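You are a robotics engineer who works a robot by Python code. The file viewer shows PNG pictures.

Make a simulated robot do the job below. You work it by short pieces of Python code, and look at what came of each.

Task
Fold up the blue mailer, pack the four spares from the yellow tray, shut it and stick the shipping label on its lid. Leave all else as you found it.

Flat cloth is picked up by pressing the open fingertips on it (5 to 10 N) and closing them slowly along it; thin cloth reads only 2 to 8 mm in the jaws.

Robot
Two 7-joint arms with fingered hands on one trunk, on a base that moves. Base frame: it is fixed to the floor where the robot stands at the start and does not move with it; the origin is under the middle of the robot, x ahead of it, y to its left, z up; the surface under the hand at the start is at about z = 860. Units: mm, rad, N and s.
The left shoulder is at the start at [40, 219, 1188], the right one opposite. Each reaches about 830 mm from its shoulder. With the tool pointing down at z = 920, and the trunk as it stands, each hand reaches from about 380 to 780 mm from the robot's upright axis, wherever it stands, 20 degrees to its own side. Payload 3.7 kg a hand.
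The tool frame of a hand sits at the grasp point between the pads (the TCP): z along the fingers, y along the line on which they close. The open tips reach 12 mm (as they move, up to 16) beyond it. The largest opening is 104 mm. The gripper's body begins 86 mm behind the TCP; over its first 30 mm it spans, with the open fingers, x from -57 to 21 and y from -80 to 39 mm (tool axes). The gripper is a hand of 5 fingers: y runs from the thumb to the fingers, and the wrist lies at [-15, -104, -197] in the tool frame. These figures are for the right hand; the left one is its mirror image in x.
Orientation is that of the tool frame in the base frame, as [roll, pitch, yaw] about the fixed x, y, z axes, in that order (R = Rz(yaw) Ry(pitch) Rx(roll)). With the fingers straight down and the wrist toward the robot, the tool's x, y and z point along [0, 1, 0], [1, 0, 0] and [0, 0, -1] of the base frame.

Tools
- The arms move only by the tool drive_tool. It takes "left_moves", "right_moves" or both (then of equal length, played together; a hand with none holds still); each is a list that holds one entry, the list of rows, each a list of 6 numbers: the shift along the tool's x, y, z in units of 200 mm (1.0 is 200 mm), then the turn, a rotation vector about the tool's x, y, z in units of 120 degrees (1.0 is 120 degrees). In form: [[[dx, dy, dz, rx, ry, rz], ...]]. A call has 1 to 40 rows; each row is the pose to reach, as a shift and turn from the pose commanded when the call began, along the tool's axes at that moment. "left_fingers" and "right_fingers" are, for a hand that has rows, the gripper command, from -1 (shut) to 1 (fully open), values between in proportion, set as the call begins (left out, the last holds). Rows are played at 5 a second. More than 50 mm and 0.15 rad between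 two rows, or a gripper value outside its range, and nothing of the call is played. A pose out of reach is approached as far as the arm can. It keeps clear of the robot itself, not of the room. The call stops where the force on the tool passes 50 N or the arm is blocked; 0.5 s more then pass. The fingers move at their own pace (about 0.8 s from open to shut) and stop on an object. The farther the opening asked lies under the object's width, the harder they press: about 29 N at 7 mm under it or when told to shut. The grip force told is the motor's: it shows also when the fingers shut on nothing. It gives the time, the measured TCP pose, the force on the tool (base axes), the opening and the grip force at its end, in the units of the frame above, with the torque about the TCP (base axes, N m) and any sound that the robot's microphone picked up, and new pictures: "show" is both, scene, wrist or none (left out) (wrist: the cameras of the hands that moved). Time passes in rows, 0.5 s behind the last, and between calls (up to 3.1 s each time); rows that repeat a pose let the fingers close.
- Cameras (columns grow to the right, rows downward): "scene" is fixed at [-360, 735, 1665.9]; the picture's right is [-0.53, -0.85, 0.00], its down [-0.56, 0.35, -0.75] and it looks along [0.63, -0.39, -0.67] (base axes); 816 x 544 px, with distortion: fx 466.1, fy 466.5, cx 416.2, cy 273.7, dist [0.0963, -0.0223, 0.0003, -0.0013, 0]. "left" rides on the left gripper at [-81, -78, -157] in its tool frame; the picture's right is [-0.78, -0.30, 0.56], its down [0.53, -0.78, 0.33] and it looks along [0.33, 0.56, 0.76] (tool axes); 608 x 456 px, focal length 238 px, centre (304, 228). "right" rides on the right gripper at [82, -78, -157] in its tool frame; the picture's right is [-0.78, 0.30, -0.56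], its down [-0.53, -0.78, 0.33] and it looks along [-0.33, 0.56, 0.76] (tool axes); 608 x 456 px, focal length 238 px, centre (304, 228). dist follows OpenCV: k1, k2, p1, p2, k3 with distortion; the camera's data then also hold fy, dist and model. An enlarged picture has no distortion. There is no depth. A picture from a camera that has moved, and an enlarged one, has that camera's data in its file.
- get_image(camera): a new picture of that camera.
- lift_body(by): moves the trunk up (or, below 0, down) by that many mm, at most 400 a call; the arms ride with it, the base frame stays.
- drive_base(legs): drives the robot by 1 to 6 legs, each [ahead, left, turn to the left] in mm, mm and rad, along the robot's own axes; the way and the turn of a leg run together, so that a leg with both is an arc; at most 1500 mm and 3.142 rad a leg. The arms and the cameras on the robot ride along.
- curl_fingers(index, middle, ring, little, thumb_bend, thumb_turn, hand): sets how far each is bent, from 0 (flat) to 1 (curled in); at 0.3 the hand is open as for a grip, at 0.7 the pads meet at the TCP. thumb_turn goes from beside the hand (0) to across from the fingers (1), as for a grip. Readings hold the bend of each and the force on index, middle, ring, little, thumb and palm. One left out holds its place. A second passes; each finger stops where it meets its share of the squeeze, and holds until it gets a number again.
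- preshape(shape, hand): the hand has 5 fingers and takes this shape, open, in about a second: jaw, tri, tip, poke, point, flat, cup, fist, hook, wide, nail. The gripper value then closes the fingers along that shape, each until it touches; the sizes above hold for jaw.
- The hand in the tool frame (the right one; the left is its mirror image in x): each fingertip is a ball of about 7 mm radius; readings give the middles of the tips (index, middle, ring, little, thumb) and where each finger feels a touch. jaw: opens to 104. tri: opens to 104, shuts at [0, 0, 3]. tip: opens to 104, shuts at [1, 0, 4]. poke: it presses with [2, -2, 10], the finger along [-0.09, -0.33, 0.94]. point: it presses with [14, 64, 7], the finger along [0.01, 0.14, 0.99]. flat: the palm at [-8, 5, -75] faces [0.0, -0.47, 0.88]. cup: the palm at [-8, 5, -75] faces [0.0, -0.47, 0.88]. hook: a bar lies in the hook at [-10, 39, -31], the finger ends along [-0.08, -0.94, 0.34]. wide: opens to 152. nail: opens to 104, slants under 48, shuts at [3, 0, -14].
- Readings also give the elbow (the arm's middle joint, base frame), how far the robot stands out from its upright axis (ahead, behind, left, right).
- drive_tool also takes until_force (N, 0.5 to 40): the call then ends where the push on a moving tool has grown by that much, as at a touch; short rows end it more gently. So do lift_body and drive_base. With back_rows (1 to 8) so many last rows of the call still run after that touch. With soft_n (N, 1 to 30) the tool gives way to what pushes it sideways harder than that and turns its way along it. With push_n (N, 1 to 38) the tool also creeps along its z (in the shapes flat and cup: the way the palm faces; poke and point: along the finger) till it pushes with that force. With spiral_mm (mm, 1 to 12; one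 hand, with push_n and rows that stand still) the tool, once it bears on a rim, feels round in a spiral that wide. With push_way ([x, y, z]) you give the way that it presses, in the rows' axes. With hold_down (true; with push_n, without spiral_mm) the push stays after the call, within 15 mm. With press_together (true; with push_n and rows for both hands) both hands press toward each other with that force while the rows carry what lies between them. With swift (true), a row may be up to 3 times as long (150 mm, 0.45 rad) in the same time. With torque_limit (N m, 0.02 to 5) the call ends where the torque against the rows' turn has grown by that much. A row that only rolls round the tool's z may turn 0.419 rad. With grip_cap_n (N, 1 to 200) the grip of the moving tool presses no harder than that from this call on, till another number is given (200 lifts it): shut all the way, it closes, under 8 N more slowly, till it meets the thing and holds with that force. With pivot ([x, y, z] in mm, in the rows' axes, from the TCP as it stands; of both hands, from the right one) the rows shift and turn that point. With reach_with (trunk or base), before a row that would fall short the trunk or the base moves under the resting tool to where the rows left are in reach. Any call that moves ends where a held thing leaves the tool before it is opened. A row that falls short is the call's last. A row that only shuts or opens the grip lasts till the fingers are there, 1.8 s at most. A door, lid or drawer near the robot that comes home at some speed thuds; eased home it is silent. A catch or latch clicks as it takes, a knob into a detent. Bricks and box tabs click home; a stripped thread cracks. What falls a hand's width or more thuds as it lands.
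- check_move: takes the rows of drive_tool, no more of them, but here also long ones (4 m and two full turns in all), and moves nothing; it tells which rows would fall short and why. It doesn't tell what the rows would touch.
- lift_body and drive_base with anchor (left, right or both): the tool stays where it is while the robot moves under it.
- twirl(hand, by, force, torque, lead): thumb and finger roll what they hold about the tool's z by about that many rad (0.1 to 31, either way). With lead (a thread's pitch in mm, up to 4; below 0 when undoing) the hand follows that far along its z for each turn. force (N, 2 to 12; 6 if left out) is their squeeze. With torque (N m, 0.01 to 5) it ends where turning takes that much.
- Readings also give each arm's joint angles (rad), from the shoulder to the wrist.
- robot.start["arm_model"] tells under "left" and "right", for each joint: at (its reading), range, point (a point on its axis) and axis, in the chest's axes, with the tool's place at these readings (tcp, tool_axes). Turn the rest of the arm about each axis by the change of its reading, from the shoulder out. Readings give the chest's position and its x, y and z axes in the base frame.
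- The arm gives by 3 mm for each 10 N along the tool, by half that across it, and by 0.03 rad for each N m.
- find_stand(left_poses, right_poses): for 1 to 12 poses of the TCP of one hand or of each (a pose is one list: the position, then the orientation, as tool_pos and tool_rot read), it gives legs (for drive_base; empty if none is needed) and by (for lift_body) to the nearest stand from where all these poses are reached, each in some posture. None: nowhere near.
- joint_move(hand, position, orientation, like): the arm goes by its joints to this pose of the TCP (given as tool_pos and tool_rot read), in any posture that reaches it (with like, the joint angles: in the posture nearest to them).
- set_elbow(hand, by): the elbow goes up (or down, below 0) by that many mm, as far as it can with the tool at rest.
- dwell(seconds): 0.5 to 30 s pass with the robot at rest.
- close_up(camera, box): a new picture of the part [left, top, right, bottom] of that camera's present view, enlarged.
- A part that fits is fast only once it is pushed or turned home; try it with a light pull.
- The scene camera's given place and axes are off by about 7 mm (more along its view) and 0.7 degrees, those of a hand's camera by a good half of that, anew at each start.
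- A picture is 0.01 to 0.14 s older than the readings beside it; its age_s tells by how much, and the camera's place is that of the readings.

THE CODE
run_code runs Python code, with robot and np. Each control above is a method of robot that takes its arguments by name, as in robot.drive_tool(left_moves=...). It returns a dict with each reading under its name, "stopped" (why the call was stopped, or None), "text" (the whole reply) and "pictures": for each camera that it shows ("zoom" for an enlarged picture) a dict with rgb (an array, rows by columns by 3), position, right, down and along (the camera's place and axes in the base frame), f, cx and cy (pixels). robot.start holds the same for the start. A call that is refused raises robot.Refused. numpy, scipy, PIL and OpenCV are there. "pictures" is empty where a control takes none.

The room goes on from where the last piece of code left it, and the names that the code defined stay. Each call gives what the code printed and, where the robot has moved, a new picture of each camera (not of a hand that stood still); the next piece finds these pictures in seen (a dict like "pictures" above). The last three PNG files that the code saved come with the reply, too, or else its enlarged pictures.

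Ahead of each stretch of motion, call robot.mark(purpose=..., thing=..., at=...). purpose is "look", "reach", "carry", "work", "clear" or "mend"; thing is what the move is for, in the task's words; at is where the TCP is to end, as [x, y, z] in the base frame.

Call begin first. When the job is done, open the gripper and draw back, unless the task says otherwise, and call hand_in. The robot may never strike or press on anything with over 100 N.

Request:
begin()

```text
The code runs in /workdir/runs/start0.
clock: 0.0
left_tool_pos: [501.5, 301.1, 1137.6]
left_tool_rot: [-3.139, 0.0, 1.571]
left_contact_force: [-0.1, 0.7, 0.1]
left_ft_torque: [0.02, 0.02, -0.01]
left_gripper_width: 103.4
left_gripper_force: 0.1
left_shape: jaw
left_bend: [0.3, 0.3, 0.3, 0.3, 0.3, 0.97]
left_finger forces: [0.0, 0.0, 0.0, 0.0, 0.1, 0.1]
left_fingertips: [[-6.7, 57.8, 2.5], [10.8, 59.4, 4.2], [28.1, 59.4, 1.0], [42.6, 56.5, -19.1], [-0.1, -58.9, 1.7]]
left_joint angles: [1.297, 0.962, -0.677, 1.864, 1.131, -1.765, 0.634]
left_elbow: [225.7, 468.7, 1152.2]
right_tool_pos: [552.0, -174.3, 1105.8]
right_tool_rot: [-3.14, -0.001, 1.569]
right_contact_force: [0.0, -0.4, 0.6]
right_ft_torque: [0.01, 0.0, -0.02]
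right_gripper_width: 103.3
right_gripper_force: 0.0
right_shape: jaw
right_bend: [0.3, 0.3, 0.3, 0.3, 0.3, 0.97]
right_finger forces: [0.1, 0.1, 0.0, 0.0, 0.1, 0.0]
right_fingertips: [[5.5, 58.3, 2.5], [-10.6, 58.3, 3.9], [-27.5, 58.3, -0.2], [-42.9, 57.5, -18.4], [-0.1, -59.0, 1.8]]
right_joint angles: [1.417, 0.654, -0.965, 1.751, -2.164, 1.709, -2.281]
right_elbow: [301.7, -399.1, 1161.4]
trunk travel left (down, up): [-425.0, 46.0]
robot x, y, heading: [0.1, 0.8, -0.005]
stands out: [628.0, 326.0, 552.0, 476.0]
chest position: [3.0, 0.6, 1188.6]
chest axes: [[1.0, 0.0, -0.0026], [0.0, 1.0, -0.0006], [0.0026, 0.0006, 1.0]]
at 0 s; pictures: scene, right, left
```

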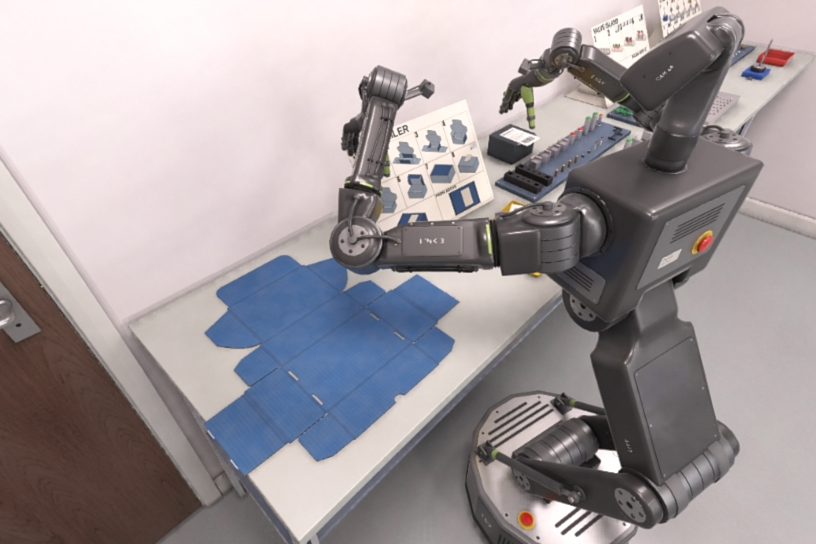

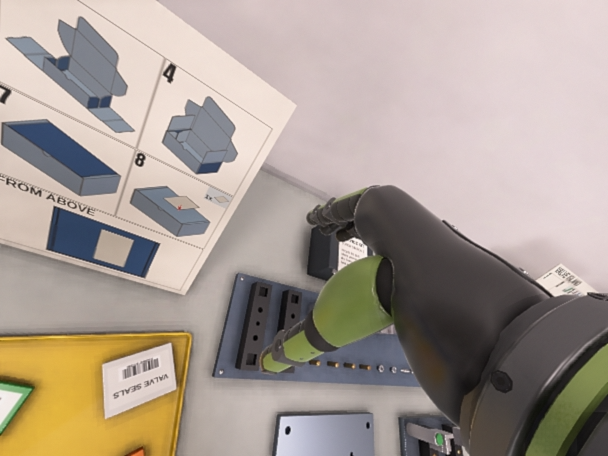

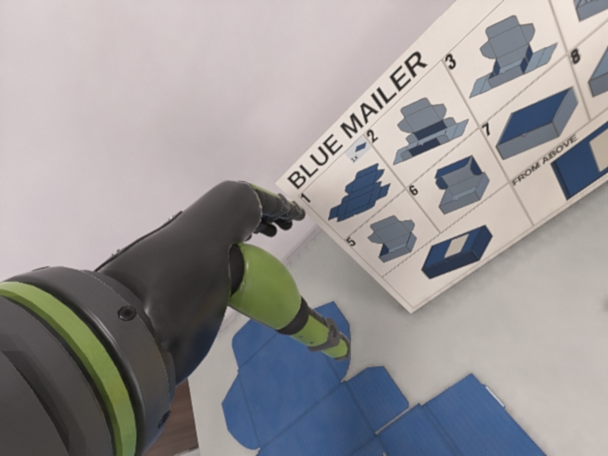

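```python
from PIL import Image
import cv2, json
print(robot.start.keys())
for k,v in robot.start['pictures'].items():
    print(k,{a:b for a,b in v.items() if a!='rgb'})
print(json.dumps(robot.start['arm_model']))
def save(r,name,k='zoom'):
    Image.fromarray(r['pictures'][k]['rgb']).save(name)
z1=robot.close_up(camera='left',box=[270,0,608,320]); save(z1,'z1.png')
z2=robot.close_up(camera='right',box=[0,0,310,300]); save(z2,'z2.png')
z3=robot.close_up(camera='scene',box=[180,230,480,490]); save(z3,'z3.png')
print(z3['text'])
```

```text
dict_keys(['stopped', 'text', 'clock', 'left_tool_pos', 'left_tool_rot', 'left_contact_force', 'left_ft_torque', 'left_gripper_width', 'left_gripper_force', 'left_shape', 'left_bend', 'left_finger forces', 'left_fingertips', 'left_joint angles', 'left_elbow', 'right_tool_pos', 'right_tool_rot', 'right_contact_force', 'right_ft_torque', 'right_gripper_width', 'right_gripper_force', 'right_shape', 'right_bend', 'right_finger forces', 'right_fingertips', 'right_joint angles', 'right_elbow', 'trunk travel left (down, up)', 'robot x, y, heading', 'stands out', 'chest position', 'chest axes', 'pictures', 'arm_model'])
scene {'position': array([-360. ,  735. , 1665.9]), 'right': array([-0.5288, -0.8487,  0.    ]), 'down': array([-0.5644,  0.3517, -0.7468]), 'along': array([ 0.6339, -0.3949, -0.665 ]), 'f': 466.1, 'cx': 416.2, 'cy': 273.7, 'fy': 466.5, 'dist': array([ 0.0963, -0.0223,  0.0003, -0.0013,  0.    ]), 'model': 'radial', 'age_s': 0.117}
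right {'position': array([ 474.3,  -89.8, 1264.3]), 'right': array([ 0.2969, -0.7767,  0.5556]), 'down': array([-0.777 , -0.5347, -0.3324]), 'along': array([ 0.5551, -0.333 , -0.7622]), 'f': 238.0, 'cx': 304.0, 'cy': 228.0, 'age_s': 0.05}
left {'position': array([ 425.2,  219.3, 1293.3]), 'right': array([-0.2982, -0.7754, -0.5566]), 'down': array([-0.7777,  0.5355, -0.3294]), 'along': array([ 0.5535,  0.3346, -0.7627]), 'f': 238.0, 'cx': 304.0, 'cy': 228.0, 'age_s': 0.035}
{"left": {"at": [1.29661, 0.96098, -0.67632, 1.86454, 1.13028, -1.76418, 0.63286], "range": [[-1.15192, 2.96706], [-0.40143, 2.56563], [-2.56563, 2.56563], [0.03491, 2.51327], [-2.86234, 2.86234], [-2.00713, 2.00713], [-3.00197, 3.00197]], "point": [[36.9, 149.9, 0.8], [36.9, 218.4, 0.8], [89.4, 296.5, -13.8], [226.0, 471.3, -35.5], [288.8, 430.5, 24.3], [391.0, 314.8, 150.0], [424.3, 314.9, 106.2]], "axis": [[0.0, -1.0, -0.0006], [0.2682, -0.0006, 0.9634], [-0.5518, -0.8198, 0.1531], [0.4479, -0.4462, -0.7748], [-0.5136, 0.5809, -0.6315], [-0.4709, -0.8061, -0.3584], [-0.6051, -0.0005, 0.7961]], "slides": [false, false, false, false, false, false, false], "tcp": [496.3, 300.0, -46.8], "tool_axes": [[0.0, 1.0, 0.0006], [1.0, 0.0, 0.0041], [0.0041, 0.0006, -1.0]]}, "right": {"at": [1.41773, 0.65485, -0.96587, 1.75074, -2.16386, 1.70903, -2.28115], "range": [[-1.15192, 2.96706], [-0.40143, 2.56563], [-2.56563, 2.56563], [0.03491, 2.51327], [-2.86234, 2.86234], [-2.00713, 2.00713], [-3.00197, 3.00197]], "point": [[36.9, -151.3, 0.6], [36.9, -219.8, 0.6], [111.5, -277.8, -10.8], [297.3, -400.0, -27.5], [355.2, -339.3, 18.8], [441.0, -189.8, 118.5], [474.2, -189.8, 74.7]], "axis": [[0.0, -1.0, -0.0006], [-0.15, 0.0006, -0.9887], [0.7842, -0.609, -0.1193], [-0.219, -0.4515, 0.865], [0.431, 0.7506, 0.5009], [-0.6035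, 0.6524, -0.4584], [0.6051, 0.0003, -0.7961]], "slides": [false, false, false, false, false, false, false], "tcp": [546.2, -174.8, -78.3], "tool_axes": [[0.0001, 1.0, 0.0005], [1.0, -0.0001, 0.0041], [0.0041, 0.0005, -1.0]]}}
2.12 times; it has an f, cx and cy of its own
at 0 s; pictures: z1.png, z2.png, z3.png
```

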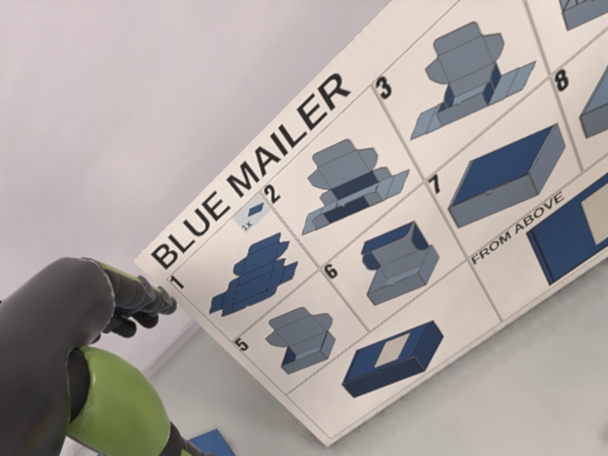

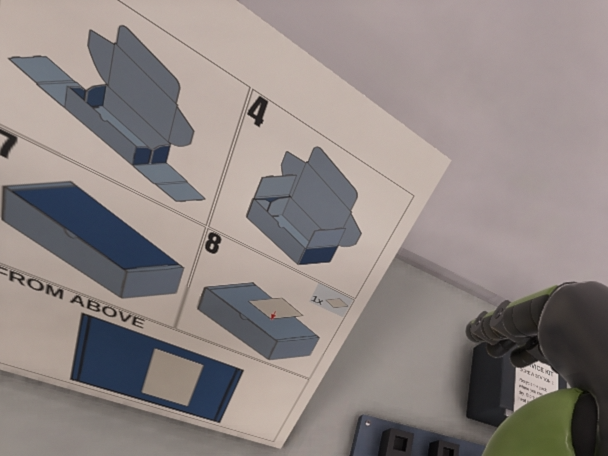

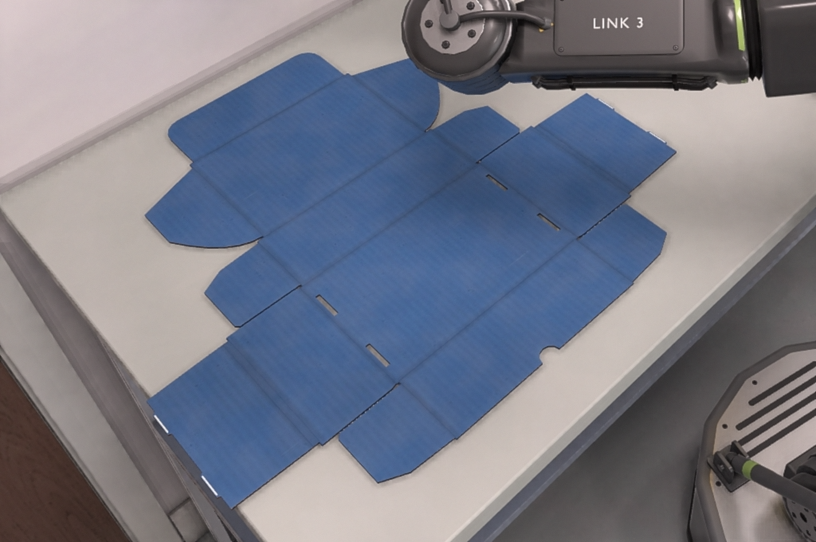

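```python
def ray(c,u,v):
    if 'dist' in c and c['dist'] is not None:
        K=np.array([[c['f'],0,c['cx']],[0,c.get('fy',c['f']),c['cy']],[0,0,1]])
        p=cv2.undistortPoints(np.array([[[u,v]]],float),K,np.array(c['dist']))[0,0]
    else: p=[(u-c['cx'])/c['f'],(v-c['cy'])/c.get('fy',c['f'])]
    d=c['right']*p[0]+c['down']*p[1]+c['along']
    return d/np.linalg.norm(d)
def hit(c,u,v,z=860):
    d=ray(c,u,v); p=np.array(c['position']); return p+d*(z-p[2])/d[2]
def proj(c,P):
    P=np.asarray(P,float); q=P-np.array(c['position'])
    x=q@c['right']; y=q@c['down']; w=q@c['along']
    x=x/w; y=y/w
    if 'dist' in c and c['dist'] is not None:
        k1,k2,p1,p2,k3=c['dist']; r2=x*x+y*y; f=1+k1*r2+k2*r2*r2+k3*r2**3
        x,y=x*f+2*p1*x*y+p2*(r2+2*x*x), y*f+p1*(r2+2*y*y)+2*p2*x*y
    return np.stack([c['f']*x+c['cx'],c.get('fy',c['f'])*y+c['cy']],-1)
def ortho(c,x0,x1,y0,y1,z=860,s=1.0,grid=50):
    # image: up = +x, left = +y
    xs=np.arange(x1,x0,-1/s); ys=np.arange(y1,y0,-1/s)
    X,Y=np.meshgrid(xs,ys,indexing='ij'); P=np.stack([X,Y,np.full_like(X,z)],-1)
    uv=proj(c,P).astype(np.float32)
    im=cv2.remap(np.ascontiguousarray(c['rgb']),uv[...,0],uv[...,1],cv2.INTER_CUBIC)
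    if grid:
        for x in range(int(np.ceil(x0/grid))*grid,int(x1),grid):
            r=int((x1-x)*s); cv2.line(im,(0,r),(8,r),(255,0,0),1); cv2.putText(im,str(x),(10,r+4),0,0.4,(255,0,0),1)
            for y in range(int(np.ceil(y0/grid))*grid,int(y1),grid):
                cv2.circle(im,(int((y1-y)*s),r),1,(255,0,0),-1)
        for y in range(int(np.ceil(y0/grid))*grid,int(y1),grid):
            k=int((y1-y)*s); cv2.line(im,(k,0),(k,8),(255,0,0),1); cv2.putText(im,str(y),(k-12,20),0,0.4,(255,0,0),1)
    return im
a=robot.close_up(camera='left',box=[380,0,580,170]); save(a,'a.png')
b=robot.close_up(camera='left',box=[310,130,510,290]); save(b,'b.png')
Image.fromarray(ortho(z3['pictures']['zoom'],250,850,100,900,s=1.5)).save('c.png')
```

```text
at 0 s; pictures: a.png, b.png, c.png
```

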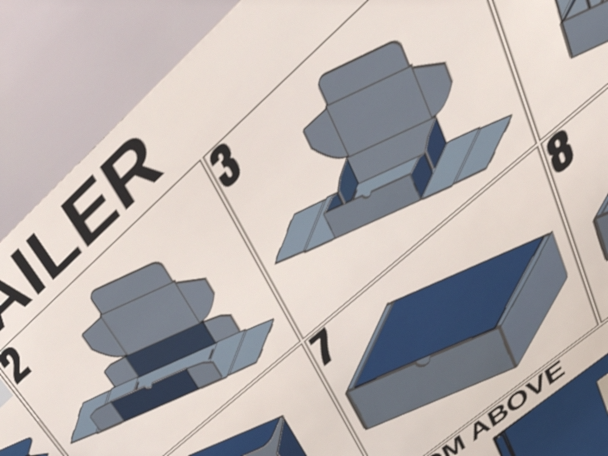

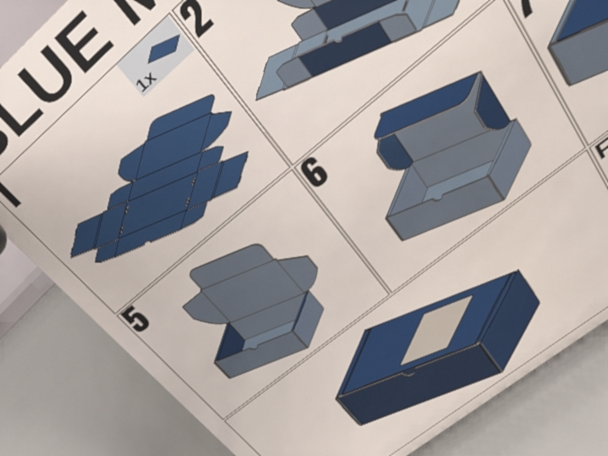

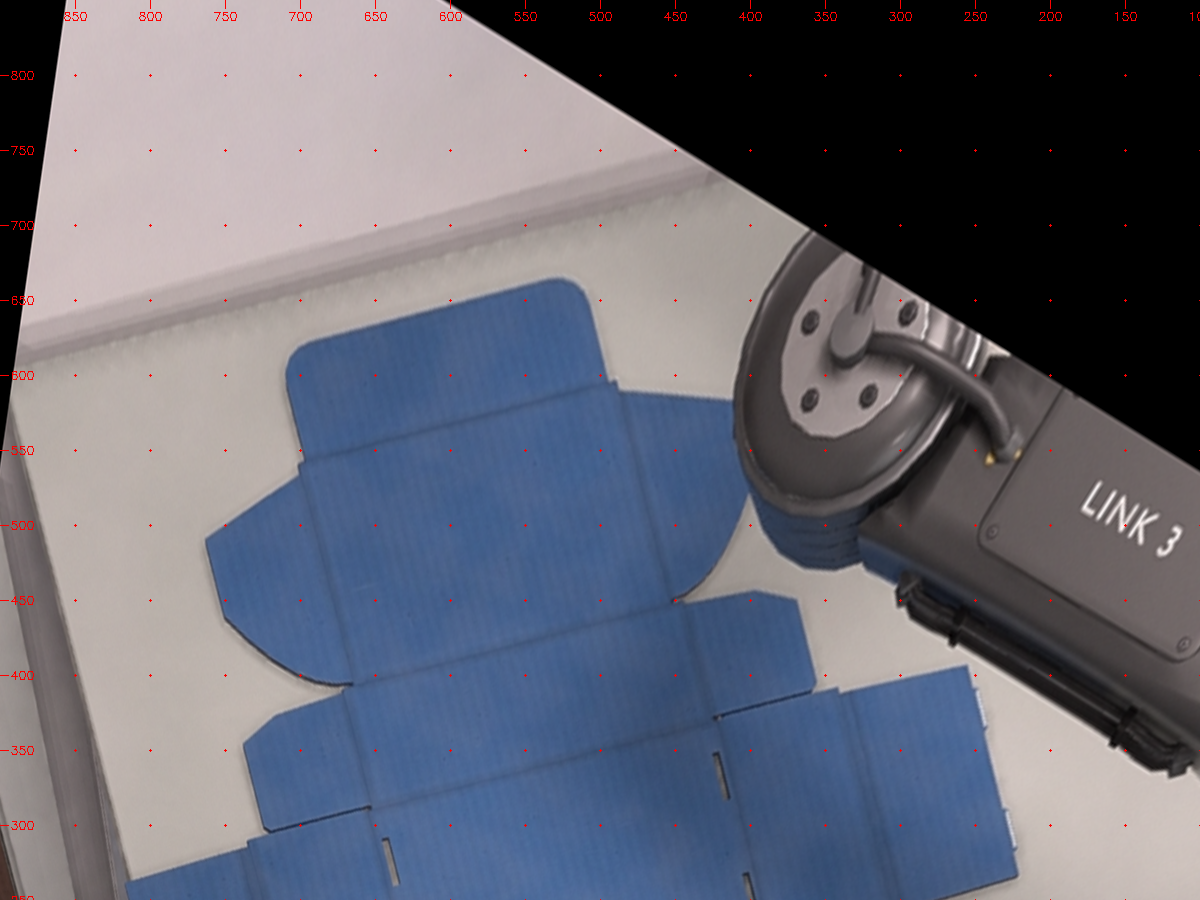

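```python
S0=robot.start['pictures']
Image.fromarray(ortho(z3['pictures']['zoom'],0,720,150,900,s=1.5)).save('a.png')
Image.fromarray(ortho(S0['right'],200,900,-600,300,s=1.2)).save('b.png')
Image.fromarray(ortho(S0['left'],200,900,0,900,s=1.2)).save('c.png')
```

```text
at 0 s; pictures: a.png, b.png, c.png
```

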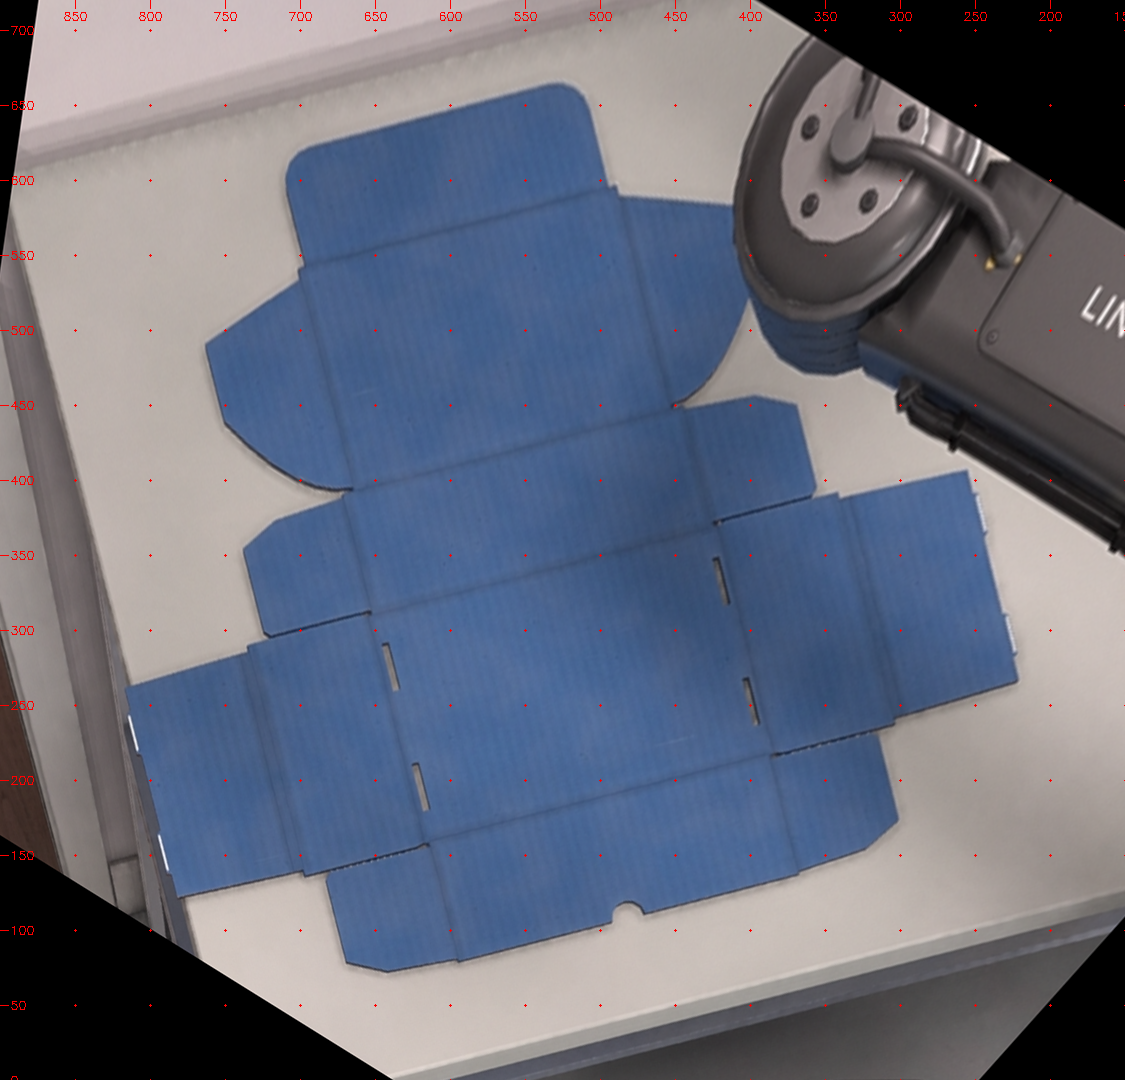

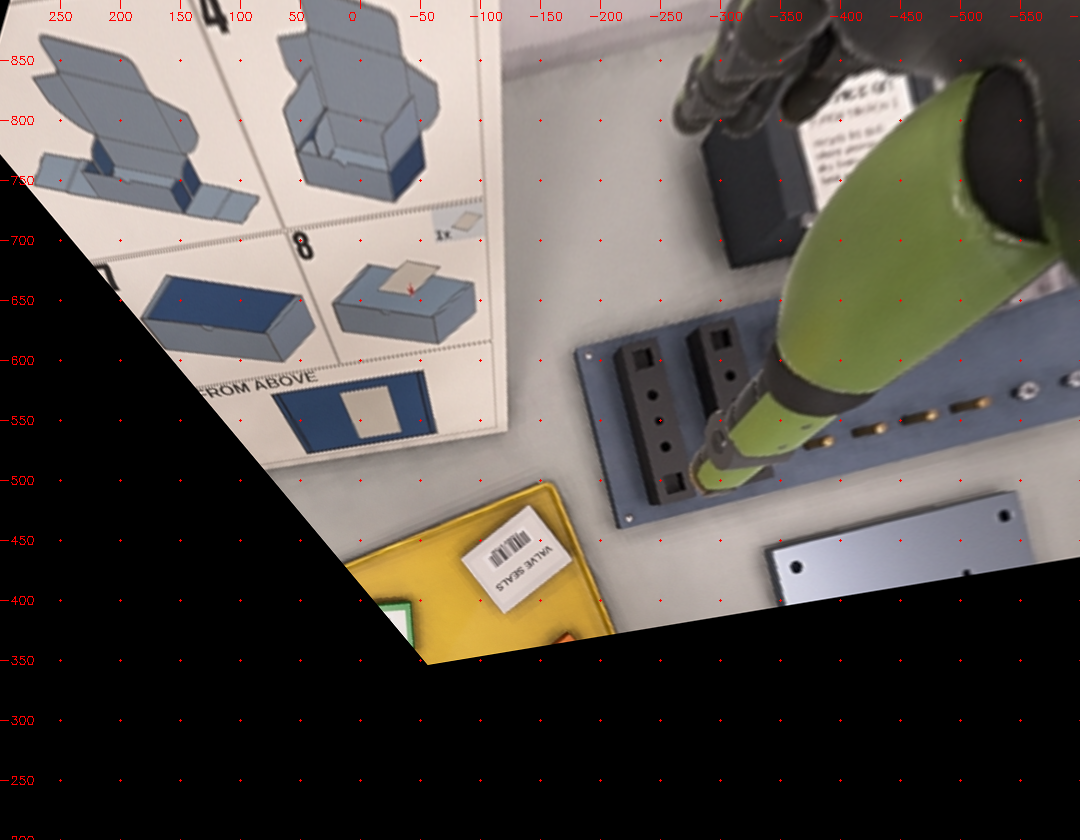

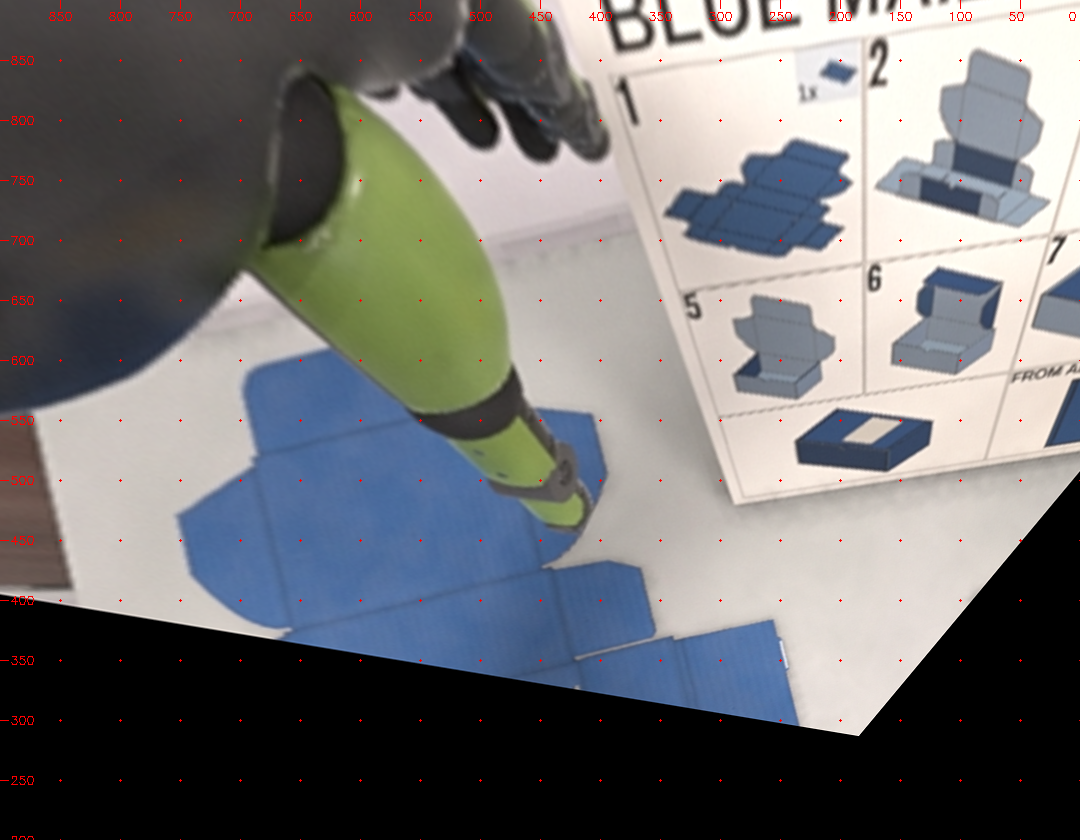

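```python
a=robot.close_up(camera='scene',box=[470,100,590,200]); save(a,'a.png')
b=robot.close_up(camera='right',box=[290,200,410,300]); save(b,'b.png')
c=robot.close_up(camera='scene',box=[190,390,340,490]); save(c,'c.png')
```

```text
at 0 s; pictures: a.png, b.png, c.png
```

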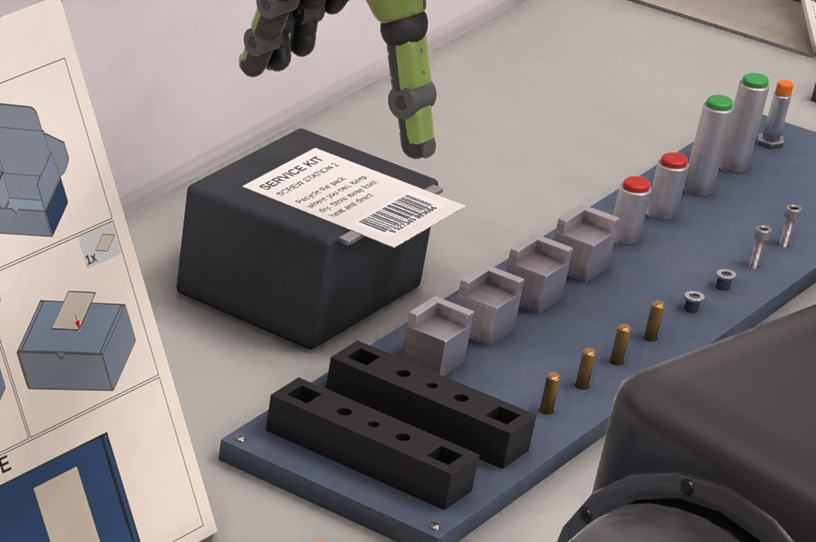

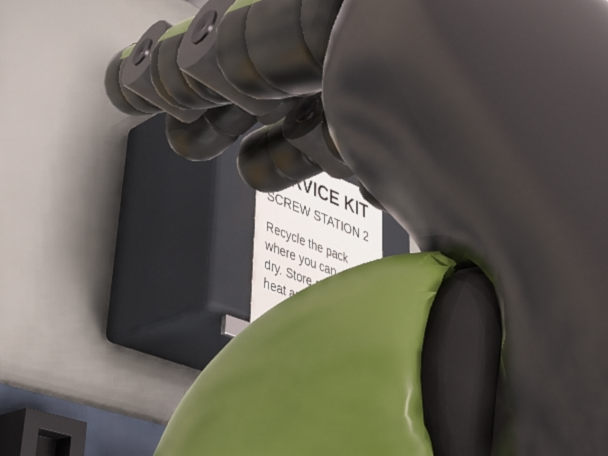

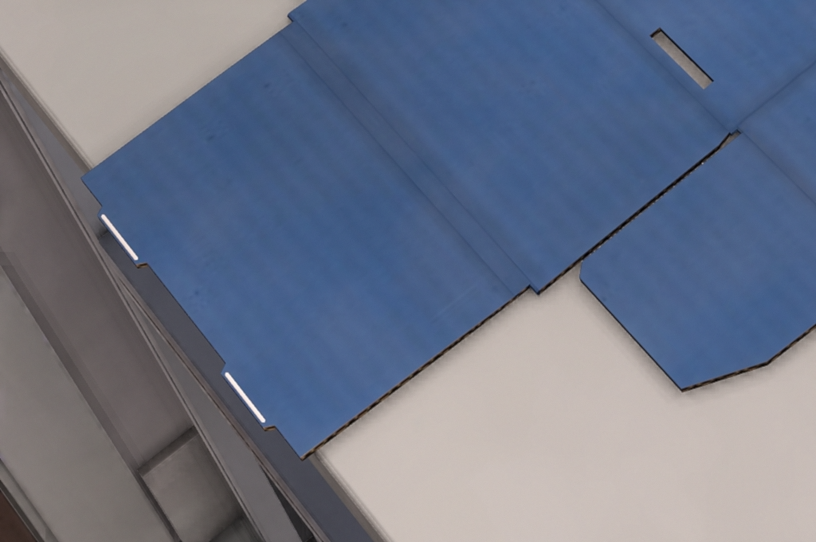

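```python
a=robot.close_up(camera='left',box=[280,290,380,370]); save(a,'a.png')
b=robot.close_up(camera='left',box=[230,170,330,250]); save(b,'b.png')
c=robot.close_up(camera='scene',box=[340,340,476,430]); save(c,'c.png')
```

```text
at 0 s; pictures: a.png, b.png, c.png
```

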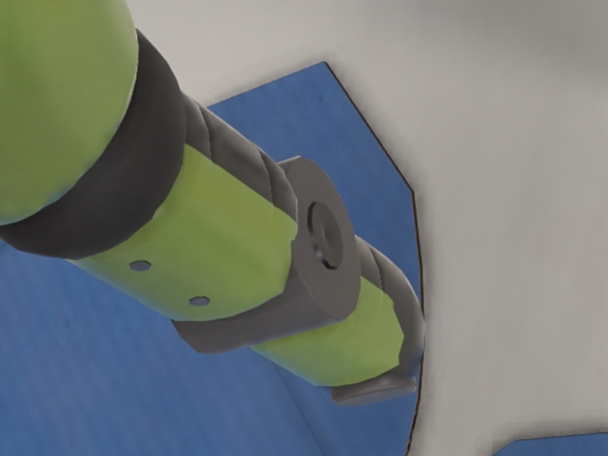

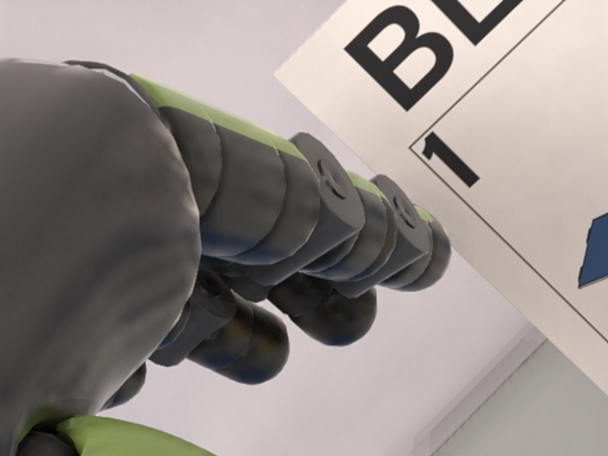

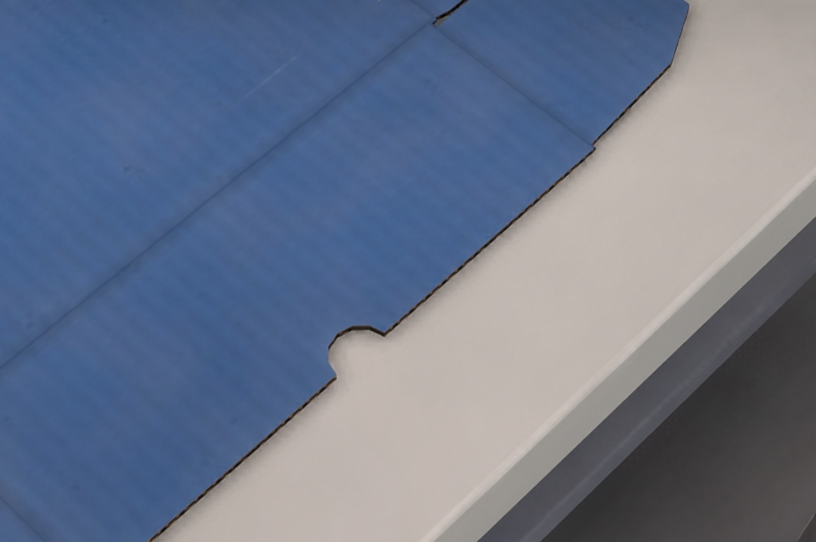

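```python
a=robot.close_up(camera='scene',box=[340,260,476,350]); save(a,'a.png')
b=robot.close_up(camera='scene',box=[190,290,326,390]); save(b,'b.png')
c=robot.close_up(camera='left',box=[330,350,530,456]); save(c,'c.png')
```

```text
at 0 s; pictures: a.png, b.png, c.png
```

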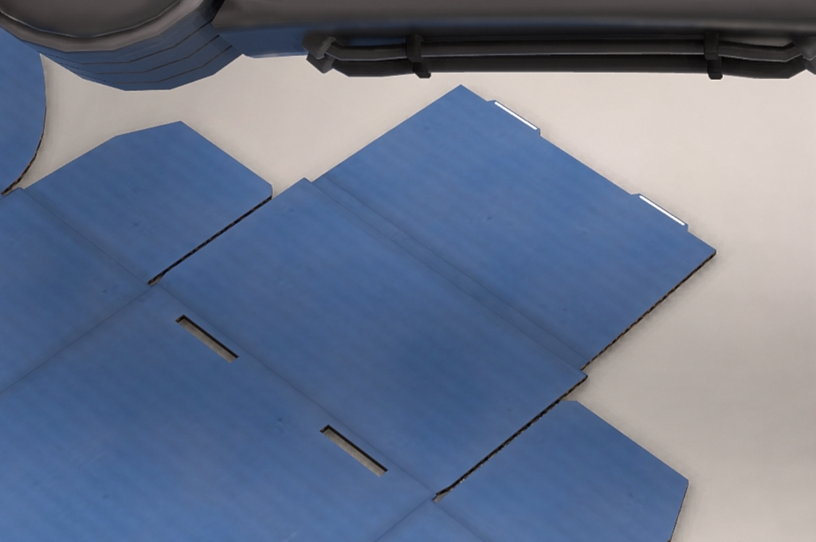

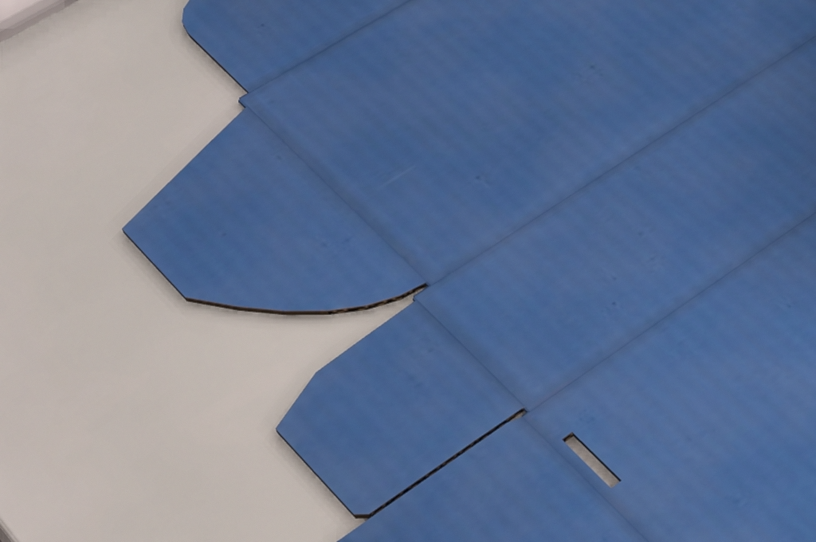

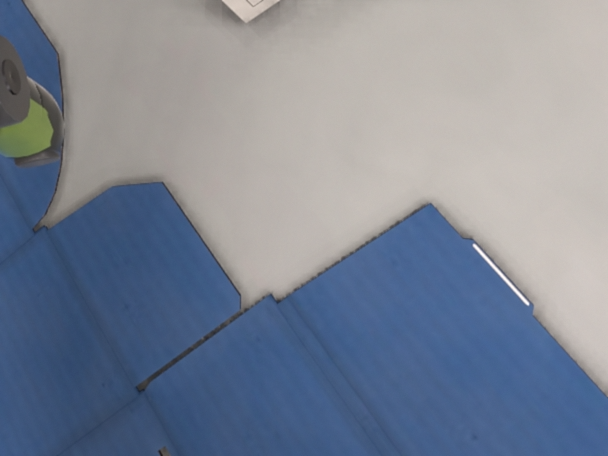

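```python
Z=[]
for (l,t) in [(195,245),(320,245),(195,325),(330,325),(195,400),(300,390),(330,270)]:
    r=robot.close_up(camera='scene',box=[l,t,l+136,t+90]); Z.append(r['pictures']['zoom'])
print({k:v for k,v in Z[0].items() if k!='rgb'})
def Rz(a): c,s=np.cos(a),np.sin(a); return np.array([[c,-s,0],[s,c,0],[0,0,1]])
def orthoF(cams,O,ang,v0,v1,u0,u1,z,s=2.0,grid=50):
    vs=np.arange(v1,v0,-1/s); us=np.arange(u1,u0,-1/s)
    V,U=np.meshgrid(vs,us,indexing='ij')
    P=np.stack([V,U,np.zeros_like(V)],-1)@Rz(ang).T+np.array([O[0],O[1],z])
    out=np.zeros(V.shape+(3,),np.uint8)
    for c in cams:
        uv=proj(c,P).astype(np.float32); H,W=c['rgb'].shape[:2]
        m=(uv[...,0]>1)&(uv[...,0]<W-2)&(uv[...,1]>1)&(uv[...,1]<H-2)&(((P-c['position'])@c['along'])>0)
        im=cv2.remap(np.ascontiguousarray(c['rgb']),uv[...,0],uv[...,1],cv2.INTER_CUBIC)
        out[m]=im[m]
    if grid:
        for x in range(int(np.ceil(v0/grid))*grid,int(v1),grid):
            r=int(round((v1-x)*s)); cv2.putText(out,str(x),(2,r+4),0,0.4,(255,0,0),1)
            for y in range(int(np.ceil(u0/grid))*grid,int(u1),grid):
                cv2.circle(out,(int(round((u1-y)*s)),r),1,(255,0,0),-1)
        for y in range(int(np.ceil(u0/grid))*grid,int(u1),grid):
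            k=int(round((u1-y)*s)); cv2.putText(out,str(y),(k-12,12),0,0.4,(255,0,0),1)
    return out
im=orthoF(Z,(265,519),np.radians(14.2),-180,410,-310,310,863,s=2)
Image.fromarray(im).save('a.png')
```

```text
{'position': array([-360. ,  735. , 1665.9]), 'right': array([-0.5288, -0.8487,  0.    ]), 'down': array([-0.5644,  0.3517, -0.7468]), 'along': array([ 0.6339, -0.3949, -0.665 ]), 'f': 2821.9, 'cx': 1319.9, 'cy': 172.8, 'age_s': 0.117}
at 0 s; pictures: a.png
```

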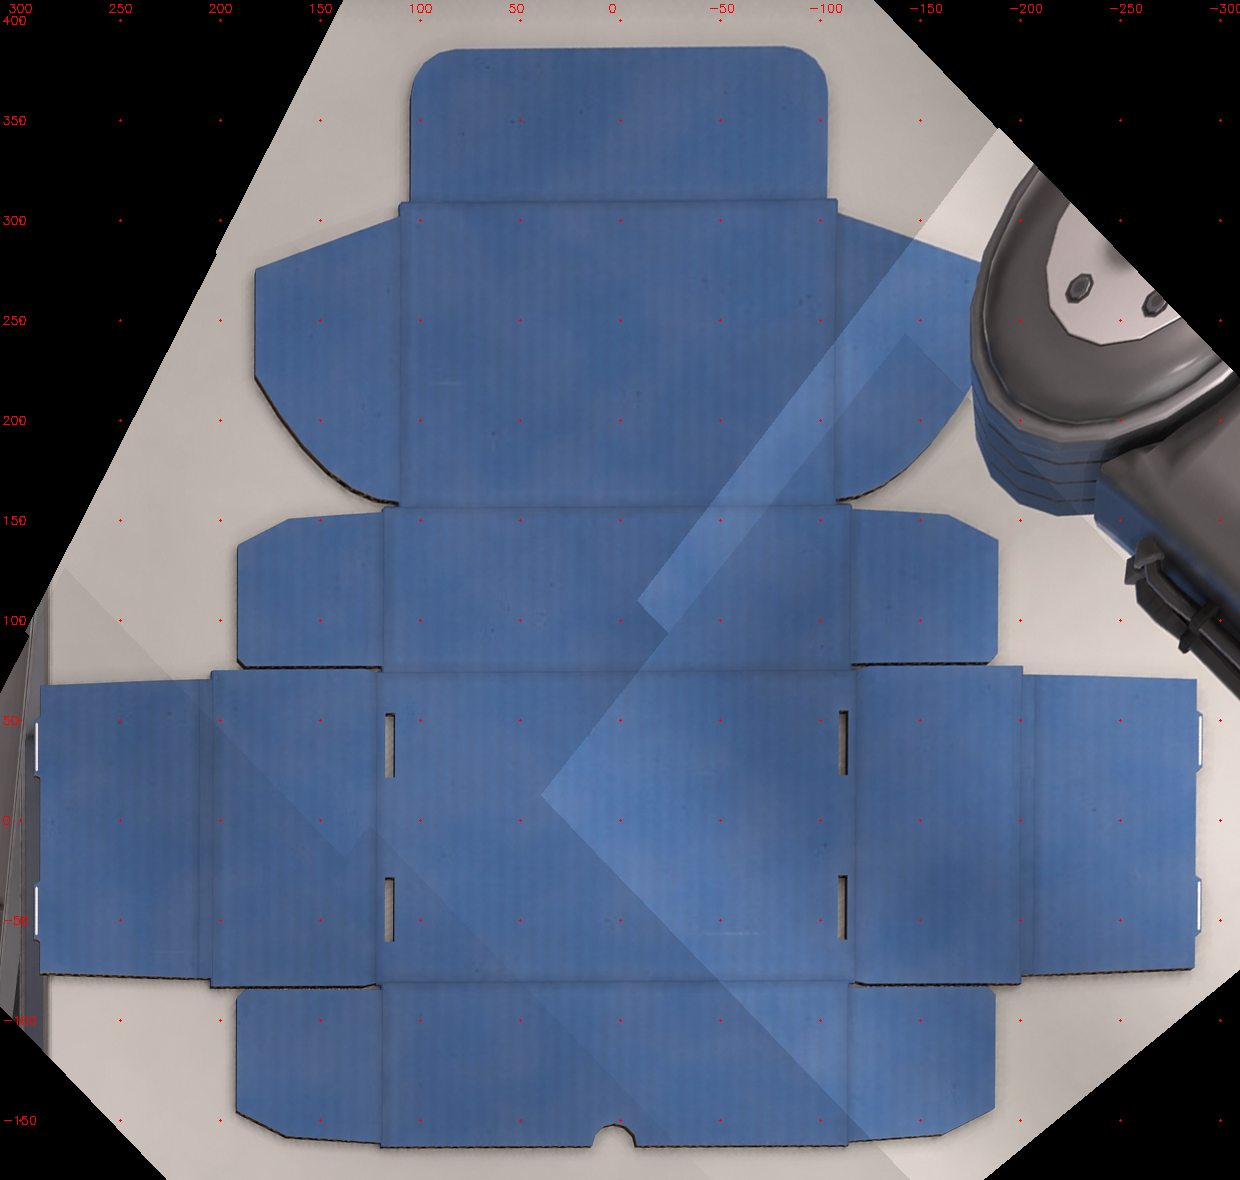

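```python
ZL=[]
for box in [[210,290,370,410],[210,336,370,456],[340,336,500,456],[400,336,560,456]]:
    ZL.append(robot.close_up(camera='left',box=box)['pictures']['zoom'])
im=orthoF(ZL,(265,519),np.radians(14.2),-180,410,-310,310,863,s=2)
Image.fromarray(im).save('a.png')
# fingertips check in scene
from scipy.spatial.transform import Rotation as Ro
def RM(rpy): return Ro.from_euler('xyz',rpy).as_matrix()
st=robot.start
zr=robot.close_up(camera='scene',box=[470,70,570,150])['pictures']['zoom']
im=zr['rgb'].copy()
for t in st['right_fingertips']:
    P=np.array(st['right_tool_pos'])+RM(st['right_tool_rot'])@np.array(t)
    uv=proj(zr,P); d=(P-zr['position'])@zr['along']
    cv2.circle(im,(int(uv[0]),int(uv[1])),int(7*zr['f']/d),(255,0,0),1)
Image.fromarray(im).save('b.png')
zr=robot.close_up(camera='left',box=[240,170,420,390])['pictures']['zoom']
im=zr['rgb'].copy()
for t in st['left_fingertips']:
    P=np.array(st['left_tool_pos'])+RM(st['left_tool_rot'])@np.array(t)
    uv=proj(zr,P); d=(P-zr['position'])@zr['along']
    cv2.circle(im,(int(uv[0]),int(uv[1])),int(7*zr['f']/d),(255,0,0),1)
Image.fromarray(im).save('c.png')
```

```text
at 0 s; pictures: a.png, b.png, c.png
```

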